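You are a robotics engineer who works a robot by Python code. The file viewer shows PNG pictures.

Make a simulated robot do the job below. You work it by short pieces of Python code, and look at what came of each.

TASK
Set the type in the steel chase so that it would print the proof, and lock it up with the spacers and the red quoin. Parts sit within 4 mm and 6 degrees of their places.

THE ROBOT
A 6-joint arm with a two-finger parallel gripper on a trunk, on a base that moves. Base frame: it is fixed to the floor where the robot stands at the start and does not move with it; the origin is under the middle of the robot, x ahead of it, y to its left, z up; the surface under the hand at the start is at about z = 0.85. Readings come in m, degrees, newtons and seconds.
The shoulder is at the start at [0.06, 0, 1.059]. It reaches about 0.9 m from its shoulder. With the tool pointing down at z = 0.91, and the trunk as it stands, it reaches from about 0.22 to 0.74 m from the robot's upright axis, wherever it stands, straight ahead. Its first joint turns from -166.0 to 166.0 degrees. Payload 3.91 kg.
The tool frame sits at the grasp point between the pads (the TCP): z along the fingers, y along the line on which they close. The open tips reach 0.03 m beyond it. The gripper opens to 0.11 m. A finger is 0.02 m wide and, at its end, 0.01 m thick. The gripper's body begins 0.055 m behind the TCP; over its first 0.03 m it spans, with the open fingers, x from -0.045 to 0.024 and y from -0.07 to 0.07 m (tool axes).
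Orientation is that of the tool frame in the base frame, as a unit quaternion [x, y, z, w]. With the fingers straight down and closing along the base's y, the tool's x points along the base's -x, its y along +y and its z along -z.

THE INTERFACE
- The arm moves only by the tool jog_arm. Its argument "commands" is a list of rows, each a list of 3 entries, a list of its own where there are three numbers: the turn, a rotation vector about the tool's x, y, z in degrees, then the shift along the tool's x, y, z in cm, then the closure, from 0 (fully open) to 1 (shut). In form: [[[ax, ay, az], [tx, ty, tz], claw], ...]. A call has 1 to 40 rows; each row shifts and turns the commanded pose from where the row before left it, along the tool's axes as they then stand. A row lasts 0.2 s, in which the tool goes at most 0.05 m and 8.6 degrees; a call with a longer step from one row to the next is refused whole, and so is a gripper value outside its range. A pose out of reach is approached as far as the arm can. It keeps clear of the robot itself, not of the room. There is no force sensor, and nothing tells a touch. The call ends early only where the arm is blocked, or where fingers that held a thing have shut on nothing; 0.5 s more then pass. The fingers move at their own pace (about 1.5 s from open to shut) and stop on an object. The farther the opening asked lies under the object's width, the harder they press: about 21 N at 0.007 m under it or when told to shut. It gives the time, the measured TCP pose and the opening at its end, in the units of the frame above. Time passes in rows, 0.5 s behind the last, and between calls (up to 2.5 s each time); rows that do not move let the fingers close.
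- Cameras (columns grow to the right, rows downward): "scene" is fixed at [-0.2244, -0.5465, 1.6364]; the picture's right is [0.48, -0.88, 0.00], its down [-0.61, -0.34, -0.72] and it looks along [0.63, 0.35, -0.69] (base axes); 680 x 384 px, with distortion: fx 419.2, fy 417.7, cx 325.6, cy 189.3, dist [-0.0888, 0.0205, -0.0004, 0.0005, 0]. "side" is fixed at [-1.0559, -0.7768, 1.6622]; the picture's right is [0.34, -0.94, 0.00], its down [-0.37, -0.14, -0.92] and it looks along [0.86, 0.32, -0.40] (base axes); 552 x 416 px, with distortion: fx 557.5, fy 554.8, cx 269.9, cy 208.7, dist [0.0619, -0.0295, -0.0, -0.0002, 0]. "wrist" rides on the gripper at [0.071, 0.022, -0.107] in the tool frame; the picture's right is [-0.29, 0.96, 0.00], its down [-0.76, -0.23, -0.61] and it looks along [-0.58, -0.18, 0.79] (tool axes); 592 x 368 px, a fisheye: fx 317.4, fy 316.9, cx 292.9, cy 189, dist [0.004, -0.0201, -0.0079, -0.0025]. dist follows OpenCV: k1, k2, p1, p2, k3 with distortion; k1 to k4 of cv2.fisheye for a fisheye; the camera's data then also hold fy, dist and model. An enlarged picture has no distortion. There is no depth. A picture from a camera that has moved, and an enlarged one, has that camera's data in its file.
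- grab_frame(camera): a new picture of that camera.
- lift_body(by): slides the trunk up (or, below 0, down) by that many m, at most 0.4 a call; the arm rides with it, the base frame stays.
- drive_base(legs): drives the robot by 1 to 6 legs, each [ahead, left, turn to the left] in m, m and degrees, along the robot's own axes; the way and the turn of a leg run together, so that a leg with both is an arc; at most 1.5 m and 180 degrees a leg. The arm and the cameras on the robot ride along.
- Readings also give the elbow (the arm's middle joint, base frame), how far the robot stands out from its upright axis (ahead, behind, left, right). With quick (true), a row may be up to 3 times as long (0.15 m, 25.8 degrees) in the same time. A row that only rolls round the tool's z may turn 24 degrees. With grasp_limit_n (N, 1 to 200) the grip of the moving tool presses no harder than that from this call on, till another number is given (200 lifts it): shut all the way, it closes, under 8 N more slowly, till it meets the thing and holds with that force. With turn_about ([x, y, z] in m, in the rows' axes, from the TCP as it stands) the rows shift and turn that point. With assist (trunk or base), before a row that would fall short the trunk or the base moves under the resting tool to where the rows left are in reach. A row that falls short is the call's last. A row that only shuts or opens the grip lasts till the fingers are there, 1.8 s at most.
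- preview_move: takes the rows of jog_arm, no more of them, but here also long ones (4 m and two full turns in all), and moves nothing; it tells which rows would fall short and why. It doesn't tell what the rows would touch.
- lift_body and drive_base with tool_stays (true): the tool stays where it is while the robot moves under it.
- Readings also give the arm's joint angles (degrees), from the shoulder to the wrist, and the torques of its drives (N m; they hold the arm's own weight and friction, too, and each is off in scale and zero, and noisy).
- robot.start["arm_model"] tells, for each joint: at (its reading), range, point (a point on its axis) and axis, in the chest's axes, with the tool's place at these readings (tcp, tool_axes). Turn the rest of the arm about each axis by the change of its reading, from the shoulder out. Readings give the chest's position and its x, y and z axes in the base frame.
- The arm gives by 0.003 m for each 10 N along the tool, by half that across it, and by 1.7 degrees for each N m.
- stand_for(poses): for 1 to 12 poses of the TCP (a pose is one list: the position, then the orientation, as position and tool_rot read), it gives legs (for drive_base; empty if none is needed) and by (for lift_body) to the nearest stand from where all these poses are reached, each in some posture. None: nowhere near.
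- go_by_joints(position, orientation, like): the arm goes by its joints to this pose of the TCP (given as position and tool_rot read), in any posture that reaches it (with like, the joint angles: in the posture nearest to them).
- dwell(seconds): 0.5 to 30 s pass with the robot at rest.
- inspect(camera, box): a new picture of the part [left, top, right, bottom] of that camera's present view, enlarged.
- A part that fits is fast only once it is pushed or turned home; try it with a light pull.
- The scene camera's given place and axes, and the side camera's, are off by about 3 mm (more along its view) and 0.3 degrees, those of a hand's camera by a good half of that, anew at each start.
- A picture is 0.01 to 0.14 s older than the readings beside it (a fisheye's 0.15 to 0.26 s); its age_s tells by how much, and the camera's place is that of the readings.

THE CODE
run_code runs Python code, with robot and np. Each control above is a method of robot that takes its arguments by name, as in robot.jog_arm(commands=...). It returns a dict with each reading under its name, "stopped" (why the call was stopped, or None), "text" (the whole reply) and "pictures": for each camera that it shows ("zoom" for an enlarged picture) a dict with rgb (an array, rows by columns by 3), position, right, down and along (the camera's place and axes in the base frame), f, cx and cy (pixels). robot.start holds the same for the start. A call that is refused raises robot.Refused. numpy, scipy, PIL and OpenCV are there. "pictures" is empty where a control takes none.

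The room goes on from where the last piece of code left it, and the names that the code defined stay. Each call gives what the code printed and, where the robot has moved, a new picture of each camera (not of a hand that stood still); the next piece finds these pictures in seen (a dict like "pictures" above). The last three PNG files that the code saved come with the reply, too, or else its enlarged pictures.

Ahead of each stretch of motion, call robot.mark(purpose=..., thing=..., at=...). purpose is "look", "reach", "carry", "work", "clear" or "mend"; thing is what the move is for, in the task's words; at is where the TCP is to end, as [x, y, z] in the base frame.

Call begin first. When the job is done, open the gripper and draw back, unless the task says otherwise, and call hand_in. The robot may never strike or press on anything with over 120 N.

Request:
begin()

```text
The code runs in /workdir/runs/start0.
clock: 0.0
position: [0.4235, -0.0563, 1.2]
tool_rot: [0.0, 1.0, 0.0, 0.0]
gripper_width: 0.1101
joint angles: [8.9, 9.6, 0.0, 78.4, 0.0, 92.0, -8.9]
joint torques: [-0.32, -8.38, 0.4, -7.66, -0.05, 0.0, 0.14]
elbow: [0.0917, -0.0025, 1.4214]
trunk travel left (down, up): [-0.499, 0.091]
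robot x, y, heading: [-0.0026, 0.002, -0.2]
stands out: [0.469, 0.296, 0.296, 0.296]
chest position: [-0.0002, 0.0005, 1.0591]
chest axes: [[1.0, 0.0, -0.0003], [0.0, 1.0, -0.0003], [0.0003, 0.0003, 1.0]]
at 0 s; pictures: scene, wrist, side
```

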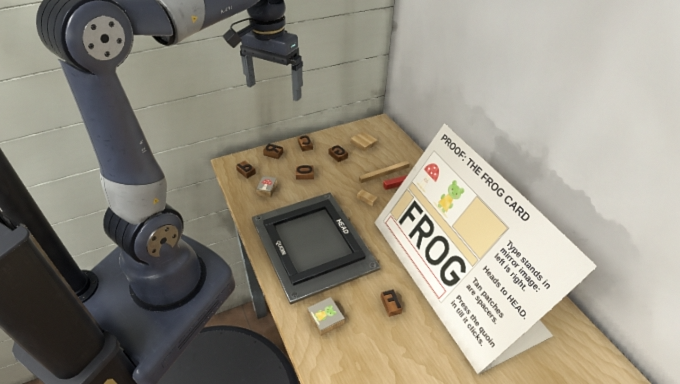

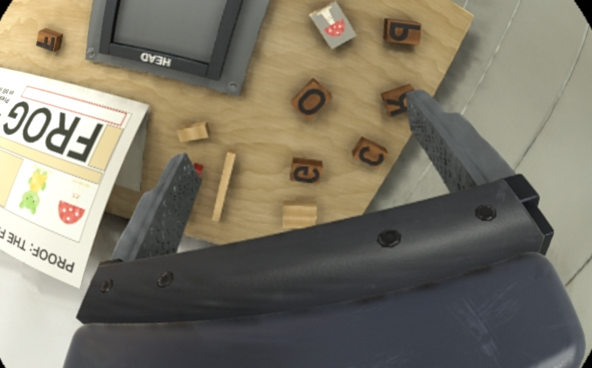

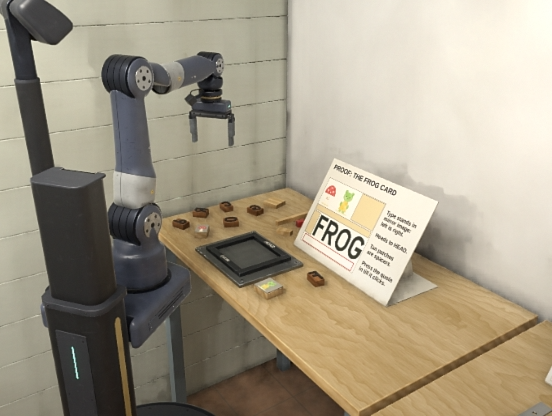

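```python
from PIL import Image
print(robot.start.keys())
print(robot.start['arm_model'])
for k,v in robot.start['pictures'].items(): print(k,{a:b for a,b in v.items() if a!='rgb'})
def zoom(cam,box,name=None):
    r=robot.inspect(camera=cam,box=box); p=r['pictures']['zoom']
    if name: Image.fromarray(p['rgb']).save(name+'.png')
    return p
z1=zoom('scene',[370,110,610,380],'z1')
z2=zoom('scene',[220,115,420,225],'z2')
z3=zoom('scene',[240,180,420,345],'z3')
print({a:b for a,b in z1.items() if a!='rgb'},z1['rgb'].shape)
```

```text
dict_keys(['stopped', 'text', 'clock', 'position', 'tool_rot', 'gripper_width', 'joint angles', 'joint torques', 'elbow', 'trunk travel left (down, up)', 'robot x, y, heading', 'stands out', 'chest position', 'chest axes', 'pictures', 'arm_model'])
{'at': [8.86, 9.56, 0.0, 78.43, 0.0, 92.02, -8.86], 'range': [[-164.0, 164.0], [-84.0, 118.0], [0.0, 0.0], [2.0, 152.0], [-164.0, 164.0], [-115.0, 115.0], [-172.0, 172.0]], 'point': [[0.0597, -0.0003, -0.1654], [0.0596, -0.0004, 0.0002], [0.0775, -0.0032, 0.1079], [0.09, -0.0052, 0.3641], [0.1972, -0.0219, 0.3379], [0.4228, -0.0571, 0.346], [0.4229, -0.0571, 0.276]], 'axis': [[0.0003, 0.0003, -1.0], [0.1541, 0.9881, 0.0004], [0.0, 0.0, 0.0], [0.1541, 0.9881, 0.0004], [0.9874, -0.154, 0.0354], [0.1541, 0.9881, 0.0003], [0.0003, 0.0003, -1.0]], 'slides': [False, False, False, False, False, False, False], 'tcp': [0.4229, -0.0571, 0.141], 'tool_axes': [[-1.0, 0.0001, -0.0003], [0.0001, 1.0, 0.0003], [0.0003, 0.0003, -1.0]]}
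scene {'position': array([-0.2244, -0.5465,  1.6364]), 'right': array([ 0.484, -0.875,  0.   ]), 'down': array([-0.6065, -0.3355, -0.7209]), 'along': array([ 0.6308,  0.3489, -0.6931]), 'f': 419.2, 'cx': 325.6, 'cy': 189.3, 'fy': 417.7, 'dist': array([-0.0888,  0.0205, -0.0004,  0.0005,  0.    ]), 'model': 'radial', 'age_s': 0.082}
wrist {'position': array([ 0.3519, -0.0335,  1.3069]), 'right': array([2.912e-01, 9.567e-01, 1.000e-04]), 'down': array([ 0.76  , -0.2314,  0.6072]), 'along': array([ 0.581 , -0.1767, -0.7945]), 'f': 317.4, 'cx': 292.9, 'cy': 189.0, 'fy': 316.9, 'dist': array([ 0.004 , -0.0201, -0.0079, -0.0025]), 'model': 'fisheye', 'age_s': 0.201}
side {'position': array([-1.0559, -0.7768,  1.6622]), 'right': array([ 0.344, -0.939,  0.   ]), 'down': array([-0.3728, -0.1366, -0.9178]), 'along': array([ 0.8618,  0.3157, -0.397 ]), 'f': 557.5, 'cx': 269.9, 'cy': 208.7, 'fy': 554.8, 'dist': array([ 0.0619, -0.0295, -0.    , -0.0002,  0.    ]), 'model': 'radial', 'age_s': 0.05}
{'position': array([-0.2244, -0.5465,  1.6364]), 'right': array([ 0.484, -0.875,  0.   ]), 'down': array([-0.6065, -0.3355, -0.7209]), 'along': array([ 0.6308,  0.3489, -0.6931]), 'f': 565.2, 'cx': 162.4, 'cy': 111.7, 'age_s': 0.082} (385, 680, 3)
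at 0 s; pictures: z1.png, z2.png, z3.png
```

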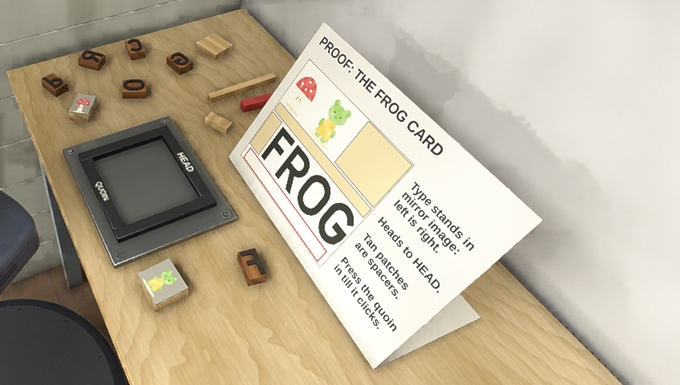

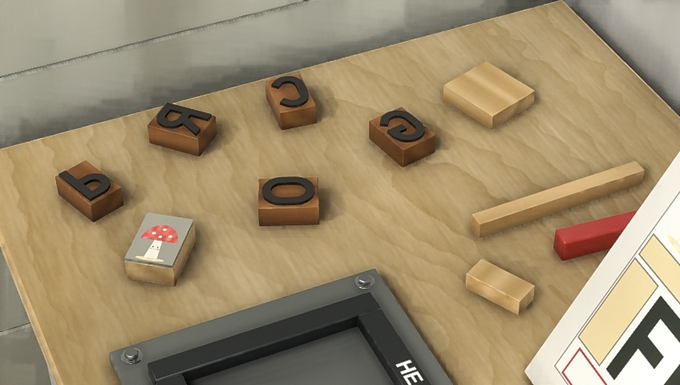

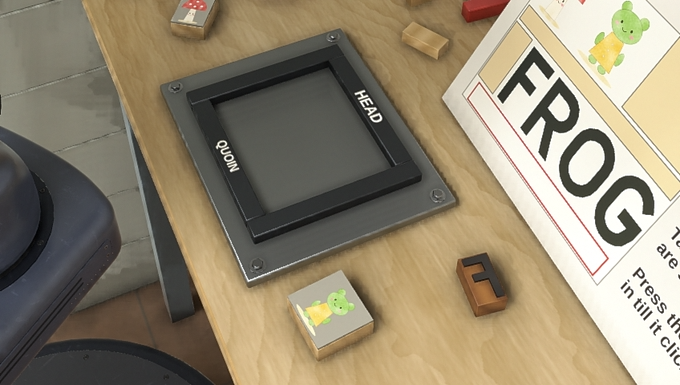

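```python
z4=zoom('side',[290,150,440,310],'z4')
z5=zoom('side',[160,190,320,260],'z5')
z6=zoom('scene',[375,145,520,305],'z6')
for z in (z4,z5,z6): print({a:b for a,b in z.items() if a!='rgb'},z['rgb'].shape)
```

```text
{'position': array([-1.0559, -0.7768,  1.6622]), 'right': array([ 0.344, -0.939,  0.   ]), 'down': array([-0.3728, -0.1366, -0.9178]), 'along': array([ 0.8618,  0.3157, -0.397 ]), 'f': 1448.8, 'cx': 30.0, 'cy': 153.1, 'age_s': 0.05} (417, 552, 3)
{'position': array([-1.0559, -0.7768,  1.6622]), 'right': array([ 0.344, -0.939,  0.   ]), 'down': array([-0.3728, -0.1366, -0.9178]), 'along': array([ 0.8618,  0.3157, -0.397 ]), 'f': 1926.6, 'cx': 378.8, 'cy': 151.9, 'age_s': 0.05} (417, 552, 3)
{'position': array([-0.2244, -0.5465,  1.6364]), 'right': array([ 0.484, -0.875,  0.   ]), 'down': array([-0.6065, -0.3355, -0.7209]), 'along': array([ 0.6308,  0.3489, -0.6931]), 'f': 981.3, 'cx': 48.7, 'cy': 105.8, 'age_s': 0.082} (385, 680, 3)
at 0 s; pictures: z4.png, z5.png, z6.png
```

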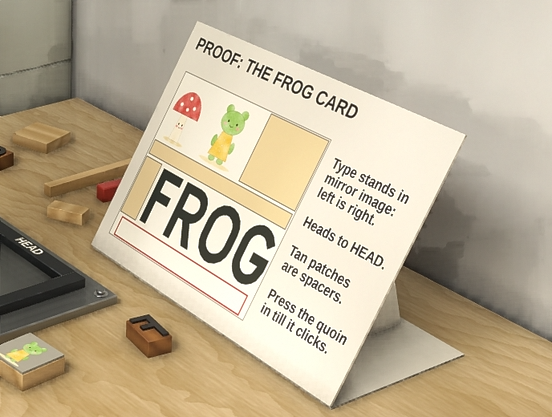

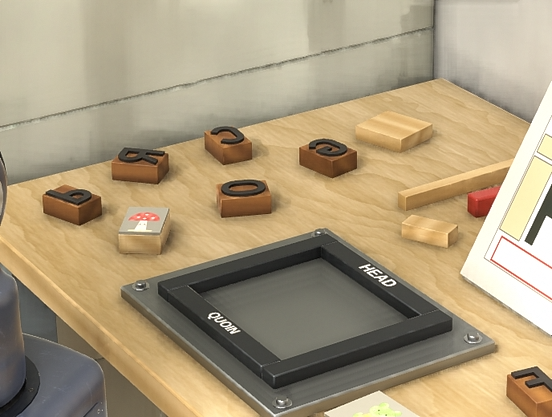

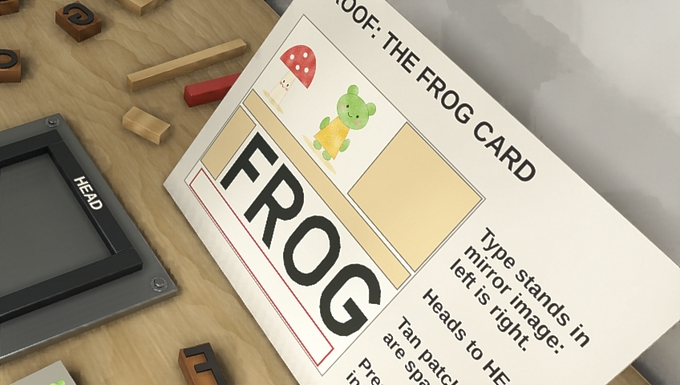

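```python
import cv2
from scipy.spatial.transform import Rotation as Rot
def Rm(p): return np.array([p['right'],p['down'],p['along']],float)
def KD(p):
    K=np.array([[p['f'],0,p['cx']],[0,p.get('fy',p['f']),p['cy']],[0,0,1.]])
    return K,p.get('dist',None),p.get('model',None)
def proj(p,X):
    X=np.asarray(X,float); sh=X.shape[:-1]
    c=(X.reshape(-1,3)-p['position'])@Rm(p).T
    K,D,m=KD(p)
    x=c[:,0]/c[:,2]; y=c[:,1]/c[:,2]
    if m=='fisheye':
        r=np.hypot(c[:,0],c[:,1]); th=np.arctan2(r,c[:,2]); td=th*(1+D[0]*th**2+D[1]*th**4+D[2]*th**6+D[3]*th**8)
        x=c[:,0]/np.maximum(r,1e-12)*td; y=c[:,1]/np.maximum(r,1e-12)*td
    elif D is not None:
        r2=x*x+y*y; s=1+D[0]*r2+D[1]*r2**2+D[4]*r2**3
        x,y=x*s+2*D[2]*x*y+D[3]*(r2+2*x*x), y*s+D[2]*(r2+2*y*y)+2*D[3]*x*y
    return np.stack([K[0,0]*x+K[0,2],K[1,1]*y+K[1,2]],-1).reshape(sh+(2,))
def ray(p,uv):
    uv=np.asarray(uv,float).reshape(-1,1,2); K,D,m=KD(p)
    if m=='fisheye': n=cv2.fisheye.undistortPoints(uv,K,np.array(D,float))
    else: n=cv2.undistortPoints(uv,K,None if D is None else np.array(D,float))
    n=n.reshape(-1,2); d=np.c_[n,np.ones(len(n))]@np.linalg.inv(Rm(p)).T
    return d/np.linalg.norm(d,axis=1,keepdims=True)
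def back(p,uv,z):
    d=ray(p,uv); o=np.array(p['position']); t=(z-o[2])/d[:,2]
    return o+d*t[:,None]
def tri(obs):
    A=np.zeros((3,3));b=np.zeros(3);L=[]
    for p,uv in obs:
        d=ray(p,uv)[0]; M=np.eye(3)-np.outer(d,d); A+=M; b+=M@p['position']; L.append((M,p['position']))
    X=np.linalg.solve(A,b)
    return X,[round(1000*np.linalg.norm(M@(X-o)),1) for M,o in L]
def ortho(p,c,half,z,res=0.0003,ang=0,grid=0.01):
    # top view: picture up = direction ang (0: +x), left = +y
    hx,hy=(half,half) if np.isscalar(half) else half
    nr=int(round(2*hx/res)); nc=int(round(2*hy/res))
    a=np.radians(ang); u=np.array([np.cos(a),np.sin(a)]); v=np.array([-np.sin(a),np.cos(a)])
    I,J=np.mgrid[0:nr,0:nc]
    s=hx-I*res; t=hy-J*res
    X=np.stack([c[0]+s*u[0]+t*v[0],c[1]+s*u[1]+t*v[1],np.full(s.shape,z)],-1)
    uv=proj(p,X).astype(np.float32)
    return cv2.remap(p['rgb'],uv[...,0],uv[...,1],cv2.INTER_CUBIC)
def save(a,n,s=1):
    if s!=1: a=cv2.resize(a,None,fx=s,fy=s,interpolation=cv2.INTER_CUBIC)
    Image.fromarray(np.ascontiguousarray(a)).save(n+'.png')
src=np.float32([[304,14.5],[486,198],[323,376],[184,182]])
H=cv2.getPerspectiveTransform(src,np.float32([[50,50],[650,50],[650,650],[50,650]]))
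save(cv2.warpPerspective(z6['rgb'],H,(700,700),flags=cv2.INTER_CUBIC),'proof')
cs=zoom('scene',[245,185,395,305]); save(cs['rgb'],'cs',2)
cd=zoom('side',[192,220,306,296]); save(cd['rgb'],'cd',2)
```

```text
at 0 s; pictures: proof.png, cs.png, cd.png
```

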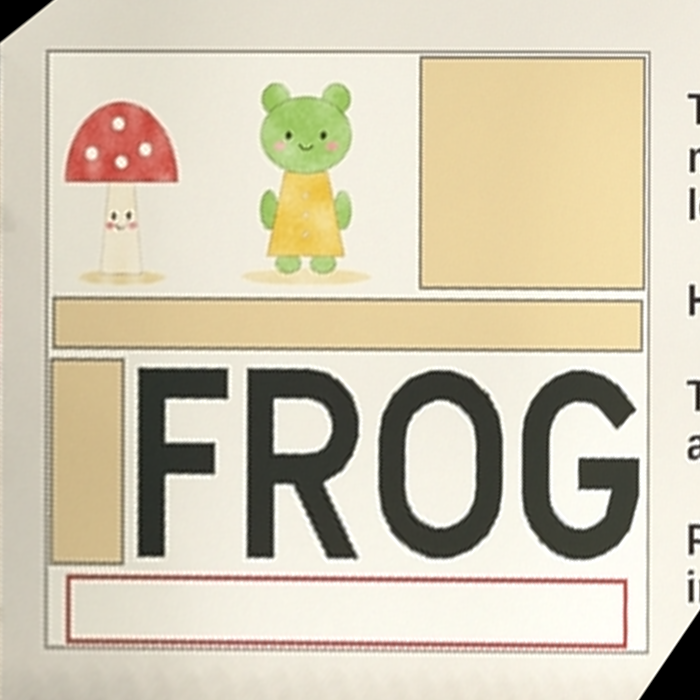

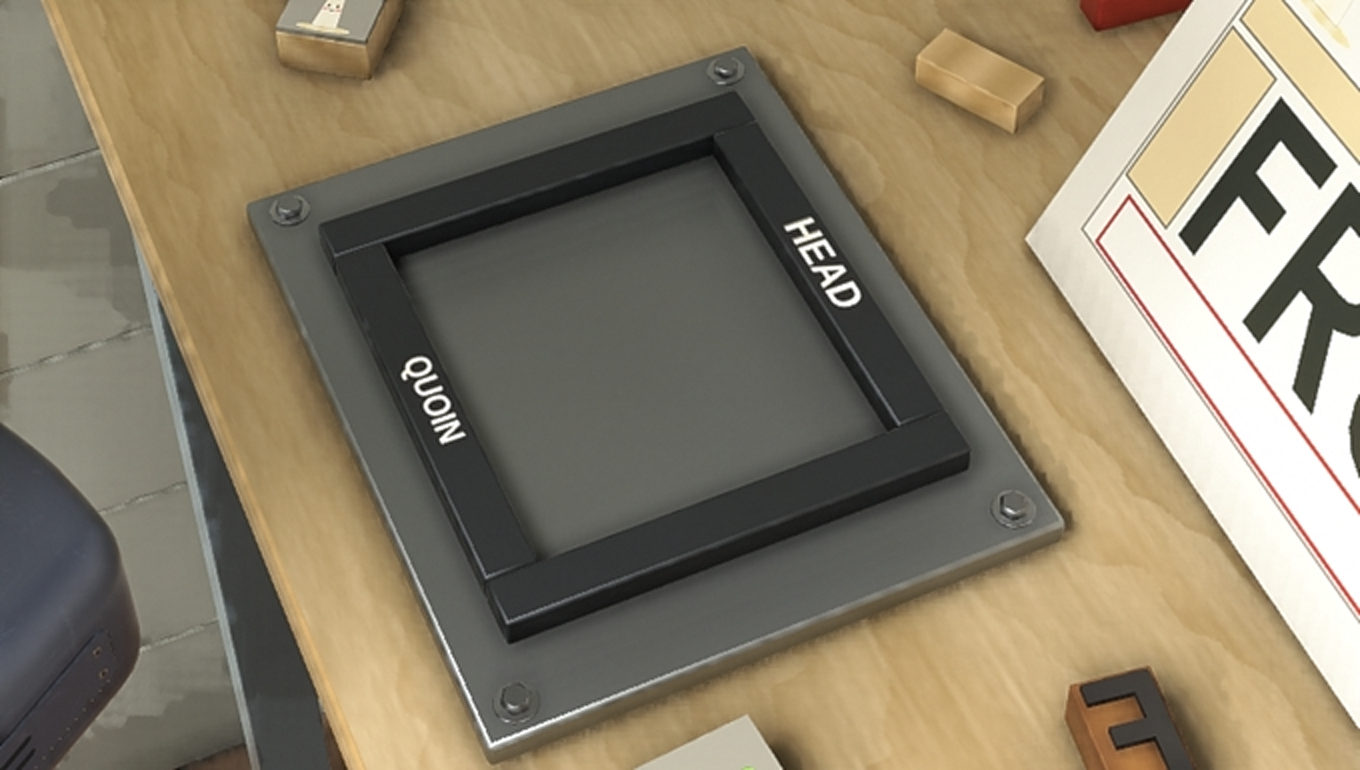

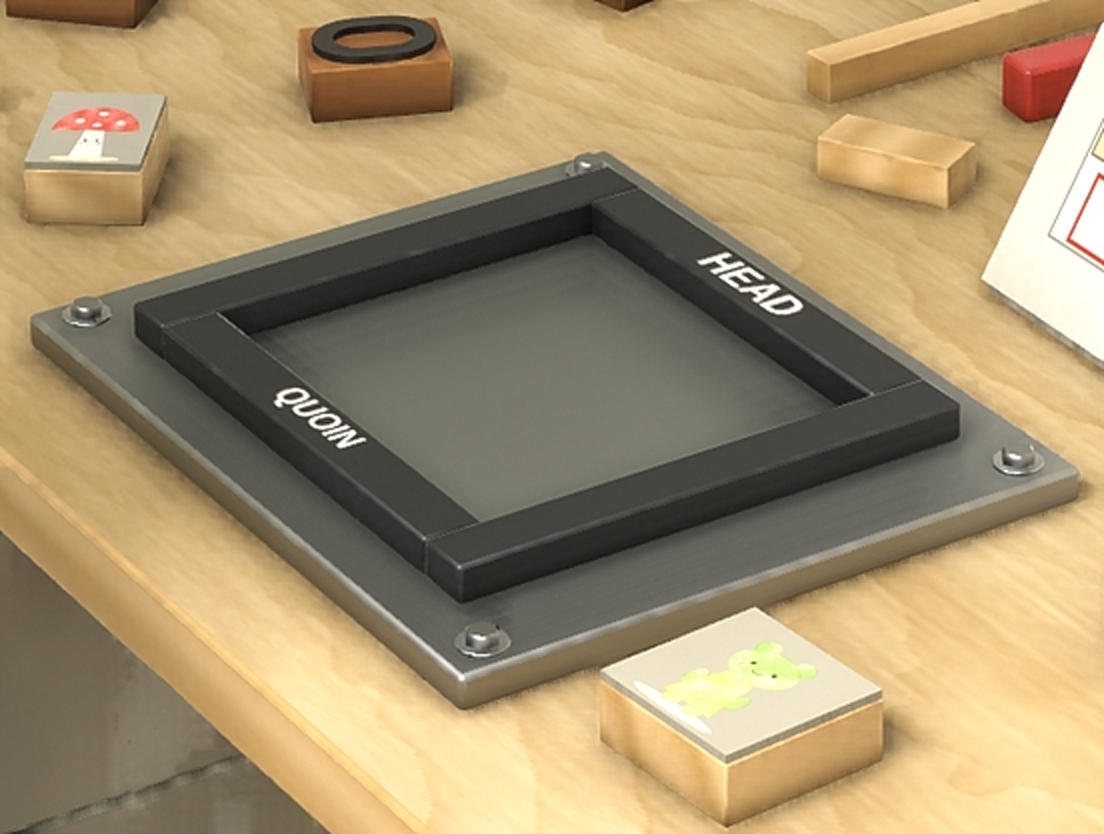

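```python
w1=zoom('wrist',[75,0,275,120]); save(w1['rgb'],'w1',2)
w2=zoom('wrist',[265,0,445,125]); save(w2['rgb'],'w2',2)
w3=zoom('wrist',[165,110,395,240]); save(w3['rgb'],'w3',2)
for z in (w1,w2,w3): print({a:b for a,b in z.items() if a!='rgb'},z['rgb'].shape)
```

```text
{'position': array([ 0.3519, -0.0335,  1.3069]), 'right': array([2.912e-01, 9.567e-01, 1.000e-04]), 'down': array([ 0.76  , -0.2314,  0.6072]), 'along': array([ 0.581 , -0.1767, -0.7945]), 'f': 625.9, 'cx': 627.6, 'cy': 637.9, 'age_s': 0.201} (592, 592, 3)
{'position': array([ 0.3519, -0.0335,  1.3069]), 'right': array([2.912e-01, 9.567e-01, 1.000e-04]), 'down': array([ 0.76  , -0.2314,  0.6072]), 'along': array([ 0.581 , -0.1767, -0.7945]), 'f': 836.0, 'cx': 83.9, 'cy': 697.5, 'age_s': 0.201} (592, 592, 3)
{'position': array([ 0.3519, -0.0335,  1.3069]), 'right': array([2.912e-01, 9.567e-01, 1.000e-04]), 'down': array([ 0.76  , -0.2314,  0.6072]), 'along': array([ 0.581 , -0.1767, -0.7945]), 'f': 762.4, 'cx': 332.3, 'cy': 333.1, 'age_s': 0.201} (592, 592, 3)
at 0 s; pictures: w1.png, w2.png, w3.png
```

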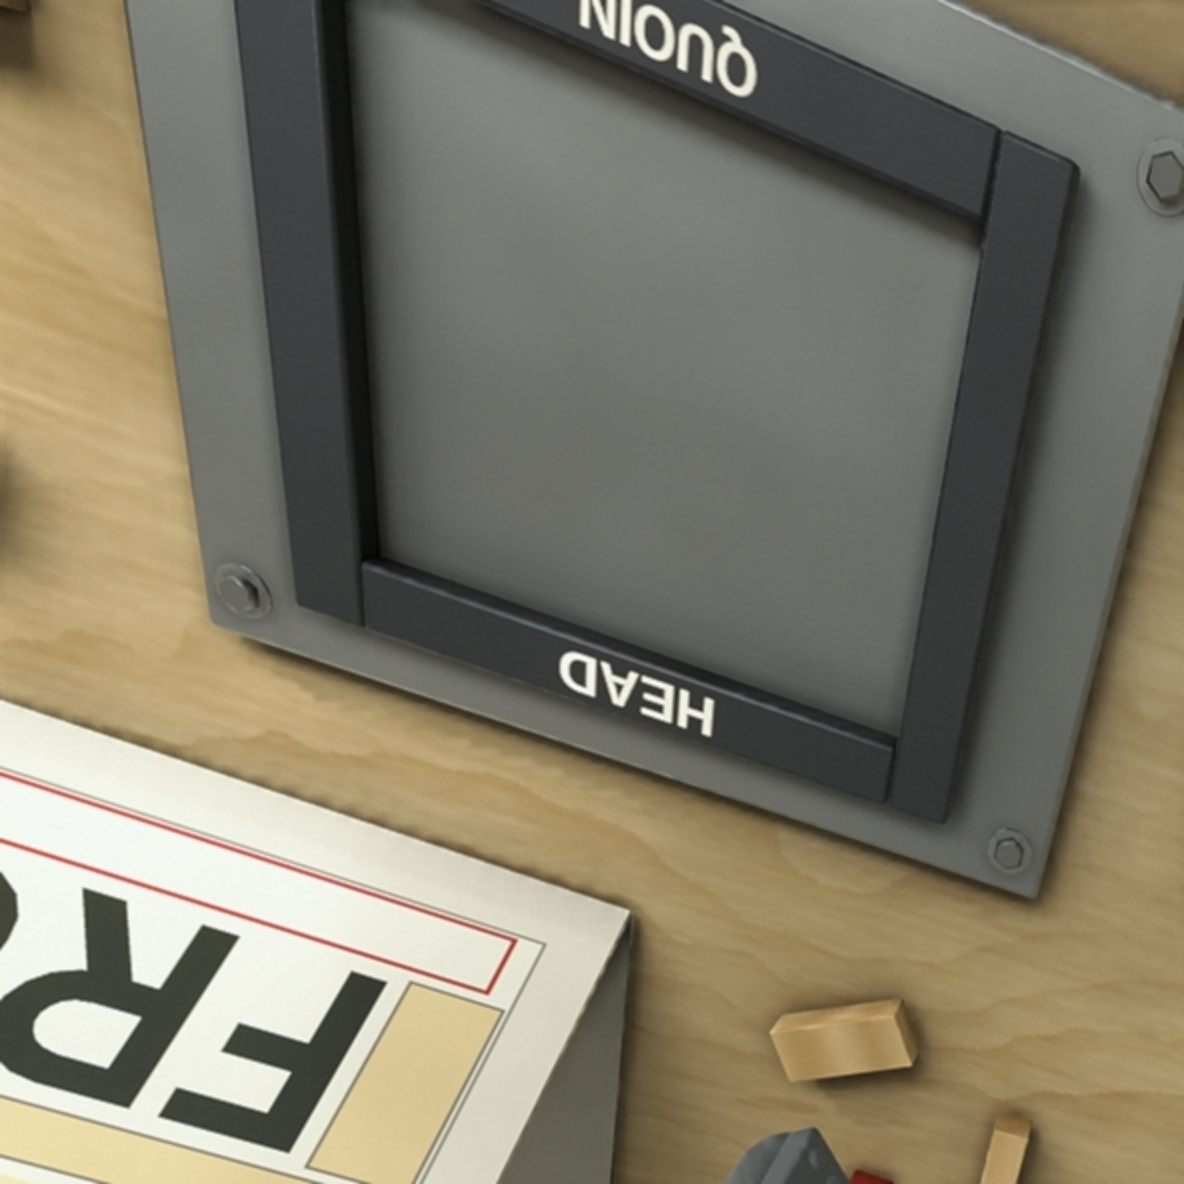

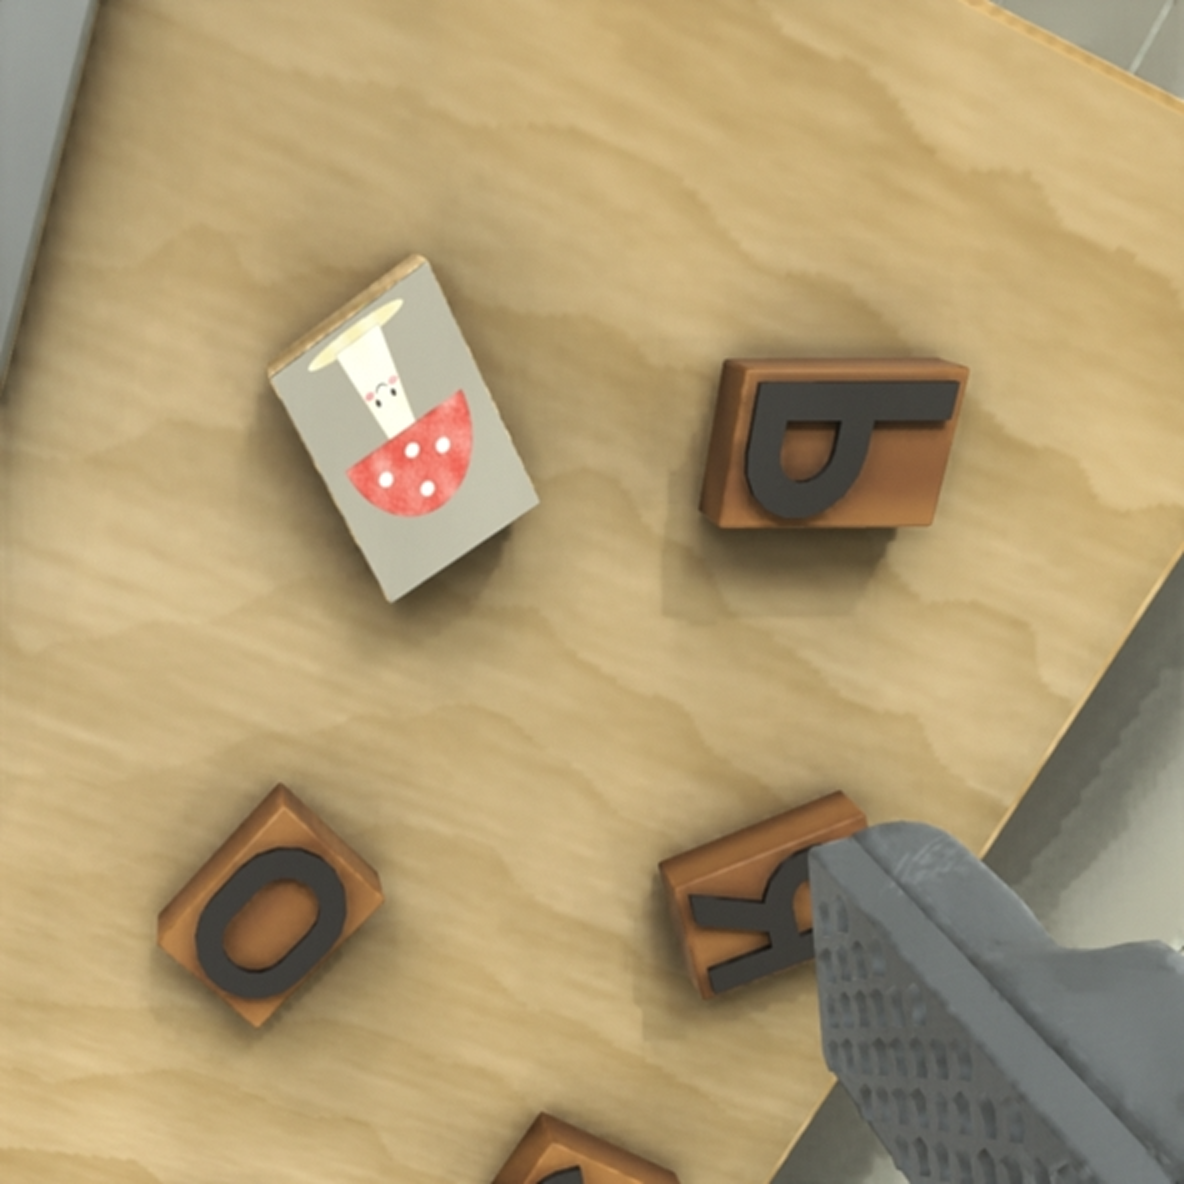

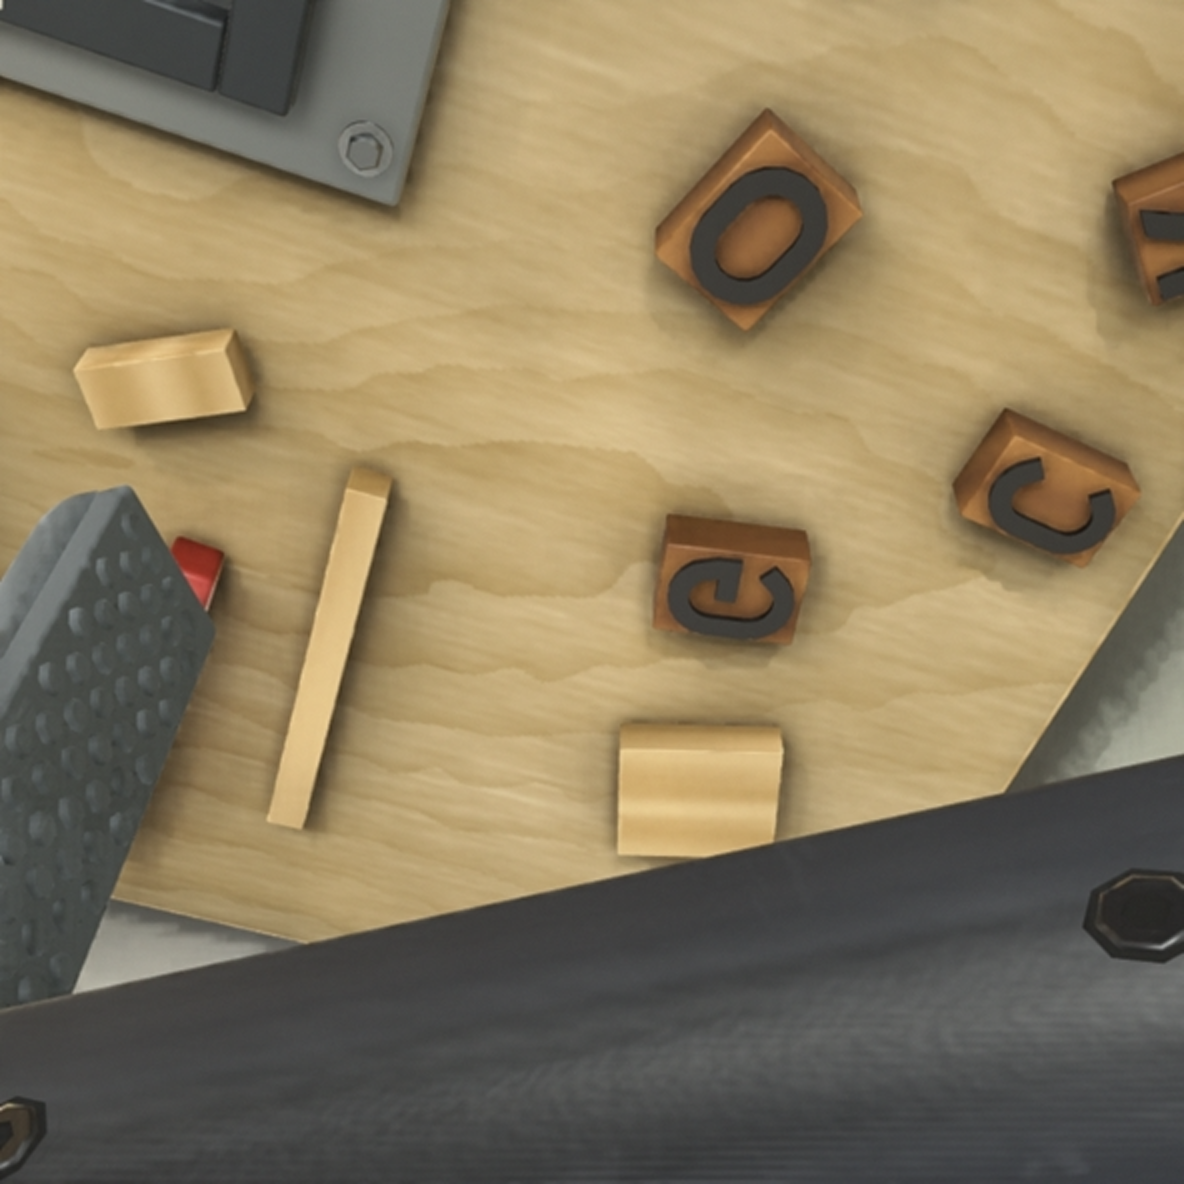

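```python
h=lambda u,v,s=2:((u+.5)/s-.5,(v+.5)/s-.5)
P={'oHL':[(cs,h(736,91)),(cd,h(609,166)),(w1,h(945,823))],
'oFL':[(cs,h(320,226)),(cd,h(135,303)),(w1,h(1078,165))],
'oFR':[(cs,h(508,622)),(cd,h(461,569))],
'oHR':[(cs,h(970,450)),(cd,h(959,403)),(w1,h(297,603))],
'iHL':[(cs,h(715,135)),(cd,h(593,202)),(w1,h(895,745))],
'iFL':[(cs,h(385,242)),(cd,h(217,313)),(w1,h(985,217))],
'iFR':[(cs,h(540,560)),(cd,h(479,522))],
'iHR':[(cs,h(897,427)),(cd,h(872,394)),(w1,h(364,562))],
'bedHL':[(cs,h(712,154)),(cd,h(592,233))],
'boltHL':[(cs,h(726,66)),(cd,h(586,160)),(w1,h(1009,853)),(w3,h(364,153))],
'boltFL':[(cs,h(288,205)),(cd,h(87,303)),(w1,h(1167,177))],
'boltHR':[(cs,h(1014,503)),(cd,h(1017,451)),(w1,h(236,593))],
'boltFR':[(cs,h(514,695)),(cd,h(482,630))],
'mushHL':[(cd,h(54,92)),(w2,h(539,502))],
'mushHR':[(cd,h(166,96)),(w2,h(392,602))],
'mushFR':[(cd,h(141,164)),(w2,h(271,379)),(cs,h(366,38))],
'mushFL':[(cd,h(24,161)),(w2,h(428,263)),(cs,h(277,27))],
's1':[(cs,h(945,29)),(cd,h(848,114)),(w3,h(246,410))],
's2':[(cs,h(916,56)),(cd,h(818,137)),(w3,h(225,348))],
's3':[(cs,h(1016,108)),(cd,h(949,167)),(w3,h(76,368))],
's4':[(cs,h(1045,79)),(cd,h(977,142)),(w3,h(98,428))],
's3b':[(cs,h(1013,133)),(cd,h(947,207))],
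}
for k,o in P.items():
    X,e=tri(o); print(k,X.round(4),e)
```

```text
oHL [ 0.4506 -0.1774  0.8715] [np.float64(8.8), np.float64(7.3), np.float64(2.5)]
oFL [ 0.307  -0.0713  0.8711] [np.float64(8.4), np.float64(6.6), np.float64(2.9)]
oFR [ 0.1769 -0.2407  0.8845] [np.float64(4.4), np.float64(4.4)]
oHR [ 0.3303 -0.3394  0.8732] [np.float64(8.0), np.float64(7.0), np.float64(2.7)]
iHL [ 0.4231 -0.1823  0.872 ] [np.float64(8.4), np.float64(7.0), np.float64(2.5)]
iFL [ 0.3102 -0.0988  0.8718] [np.float64(7.8), np.float64(6.0), np.float64(2.9)]
iFR [ 0.2025 -0.2364  0.8852] [np.float64(5.3), np.float64(5.3)]
iHR [ 0.3272 -0.3121  0.8728] [np.float64(7.9), np.float64(6.9), np.float64(2.7)]
bedHL [ 0.4024 -0.192   0.8773] [np.float64(5.4), np.float64(5.4)]
boltHL [ 0.4696 -0.1621  0.8626] [np.float64(9.2), np.float64(7.7), np.float64(1.2), np.float64(1.3)]
boltFL [ 0.3152 -0.0498  0.8636] [np.float64(8.0), np.float64(6.3), np.float64(2.7)]
boltHR [ 0.322  -0.361   0.8654] [np.float64(7.8), np.float64(6.9), np.float64(2.6)]
boltFR [ 0.1574 -0.255   0.8783] [np.float64(4.2), np.float64(4.2)]
mushHL [0.4438 0.0285 0.8756] [np.float64(0.8), np.float64(0.8)]
mushHR [ 0.4549 -0.0086  0.8752] [np.float64(0.6), np.float64(0.6)]
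mushFR [ 0.4026 -0.0272  0.8701] [np.float64(6.1), np.float64(2.3), np.float64(7.8)]
mushFL [0.3915 0.0107 0.8694] [np.float64(6.7), np.float64(2.6), np.float64(8.6)]
s1 [ 0.5341 -0.2332  0.863 ] [np.float64(9.1), np.float64(7.3), np.float64(2.7)]
s2 [ 0.5126 -0.2297  0.8634] [np.float64(8.9), np.float64(7.3), np.float64(2.5)]
s3 [ 0.5053 -0.2789  0.8632] [np.float64(8.9), np.float64(7.4), np.float64(2.7)]
s4 [ 0.526  -0.2824  0.8639] [np.float64(9.2), np.float64(7.5), np.float64(2.7)]
s3b [ 0.4767 -0.2889  0.8696] [np.float64(5.2), np.float64(5.2)]
at 0 s; pictures: none, as the robot has not moved
```

```python
from scipy.optimize import least_squares
def camname(p):
    if np.allclose(p['position'],[-0.2244,-0.5465,1.6364],atol=1e-3): return 'scene'
    if np.allclose(p['position'],[-1.0559,-0.7768,1.6622],atol=1e-3): return 'side'
    return 'wrist'
CAL={'scene':np.zeros(6),'side':np.zeros(6),'wrist':np.zeros(6)}
def cor(p,cal=None):
    if p.get('cor'): return p
    c=(cal or CAL)[camname(p)]
    R=Rm(p); U,_,V=np.linalg.svd(R); R=U@V
    q=dict(p); q['position']=np.array(p['position'])+R.T@c[3:]
    R2=Rot.from_rotvec(c[:3]).as_matrix().T@R
    q['right'],q['down'],q['along']=R2; q['cor']=True
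    return q
keys=list(P)
groups=[[k for k in keys if k[0] in 'oi'],[k for k in keys if k.startswith('bolt')],[k for k in keys if k.startswith('mush')],['s1','s2','s3','s4']]
def res(x):
    cal={'scene':x[:6],'side':x[6:12],'wrist':x[12:18]}; X=dict(zip(keys,x[18:].reshape(-1,3))); r=[]
    cache={}
    for k in keys:
        for p,uv in P[k]:
            if id(p) not in cache: cache[id(p)]=cor(p,cal)
            r+=list((proj(cache[id(p)],X[k])-uv)/0.7)
    for n,s in (('scene',1),('side',1),('wrist',.55)):
        r+=list(cal[n][:3]/np.radians(.3*s))+list(cal[n][3:]/(np.array([.003,.003,.005])*s))
    for g in groups:
        zz=np.array([X[k][2] for k in g]); r+=list((zz-zz.mean())/0.0002)
    return np.array(r)
x0=np.r_[np.zeros(18),np.concatenate([tri(P[k])[0] for k in keys])]
s=least_squares(res,x0,x_scale=1e-3)
CAL={'scene':s.x[:6],'side':s.x[6:12],'wrist':s.x[12:18]}
for n in CAL: print(n,np.degrees(CAL[n][:3]).round(2),(CAL[n][3:]*1000).round(1))
for k,X in zip(keys,s.x[18:].reshape(-1,3)): print(k,X.round(4))
print(np.sqrt(np.mean(s.fun**2)))
S0=robot.start['pictures']
big=zoom('scene',[200,105,470,345])
save(np.hstack([ortho(cor(big),(0.47,-0.15),0.38,0.868,0.001),ortho(cor(S0['wrist']),(0.47,-0.15),0.38,0.868,0.001)]),'top')
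```

```text
scene [ 0.34 -0.14 -0.2 ] [-2.7 -3.7  0.4]
side [-0.08  0.1   0.22] [-0.1  1.  -2.3]
wrist [ 0.03  0.04 -0.08] [-1.  -0.1  1.9]
oHL [ 0.452  -0.1755  0.8735]
oFL [ 0.3086 -0.0699  0.8734]
oFR [ 0.1903 -0.2318  0.8734]
oHR [ 0.3332 -0.3371  0.8735]
iHL [ 0.4246 -0.1804  0.8735]
iFL [ 0.3115 -0.0972  0.8735]
iFR [ 0.217  -0.227   0.8734]
iHR [ 0.3299 -0.3098  0.8734]
bedHL [ 0.4255 -0.1795  0.8619]
boltHL [ 0.4698 -0.1609  0.8656]
boltFL [ 0.3168 -0.0485  0.8657]
boltHR [ 0.3249 -0.3586  0.8656]
boltFR [ 0.1717 -0.2458  0.8657]
mushHL [0.4449 0.0269 0.8723]
mushHR [ 0.4559 -0.0102  0.8722]
mushFR [ 0.4034 -0.0262  0.8723]
mushFL [0.3922 0.0115 0.8723]
s1 [ 0.5356 -0.2312  0.8647]
s2 [ 0.5142 -0.2278  0.8647]
s3 [ 0.507  -0.2767  0.8646]
s4 [ 0.528  -0.2803  0.8647]
s3b [ 0.5075 -0.2764  0.8493]
0.5761451657200042
at 0 s; pictures: top.png
```

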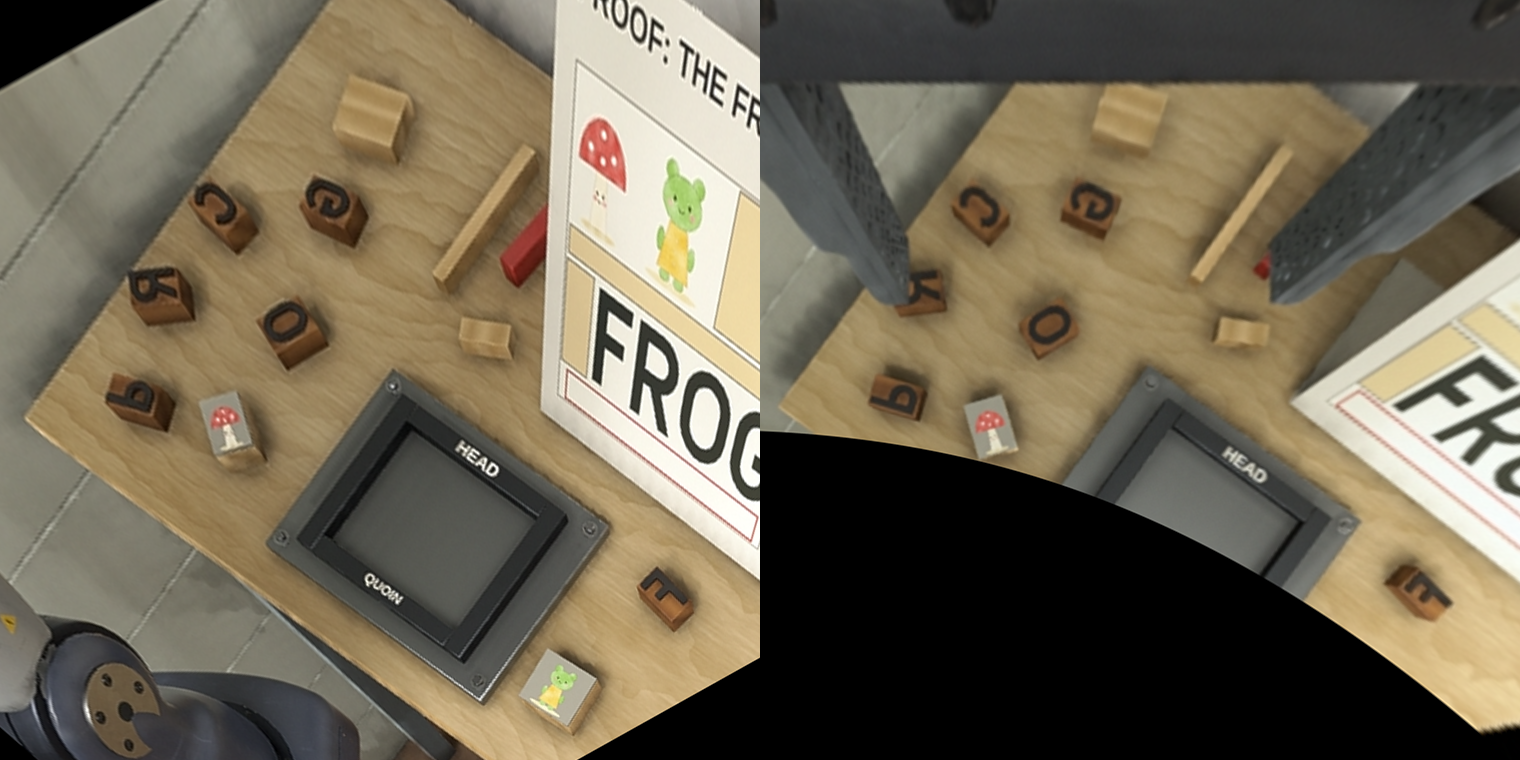

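```python
px2xy=lambda u,v:(0.85-v*0.001,0.23-u*0.001)
rough={'mush':px2xy(228,428),'frog':px2xy(559,690),'F':px2xy(665,598),'R':px2xy(160,295),'O':px2xy(290,330),'G':px2xy(333,209),'big':px2xy(373,112),'small':px2xy(486,333),'long':px2xy(485,213),'quoin':px2xy(530,240),'P':px2xy(138,400),'C':px2xy(222,215)}
def zat(cam,X,wpx=None,p0=None):
    p0=p0 or S0[cam]; u,v=proj(cor(p0),np.array(X,float)); Hh,W=p0['rgb'].shape[:2]
    w=wpx or W/6; hh=w*(Hh/W if cam!='wrist' else 1)
    b=[u-w/2,v-hh/2,u+w/2,v+hh/2]
    b=[max(0,b[0]),max(0,b[1]),min(W,b[2]),min(Hh,b[3])]
    return zoom(cam,[int(round(t)) for t in b])
ZS={k:zat('scene',[*v,0.862],90) for k,v in rough.items()}
ZD={k:zat('side',[*v,0.862],80) for k,v in rough.items()}
def crop(p,X,r=70,s=3):
    u,v=proj(cor(p),np.array(X,float))
    M=np.array([[s,0,-(u-r)*s],[0,s,-(v-r)*s]])
    return cv2.warpAffine(p['rgb'],M,(int(2*r*s),int(2*r*s)),flags=cv2.INTER_CUBIC)
ks=['mush','frog','F','R','O','G','big','quoin']
for n,Z in (('a',ZS),('b',ZD)):
    t=[crop(Z[k],[*rough[k],0.865],115,1.6) for k in ks]
    save(np.vstack([np.hstack(t[:4]),np.hstack(t[4:])]),n)
```

```text
at 0 s; pictures: a.png, b.png
```

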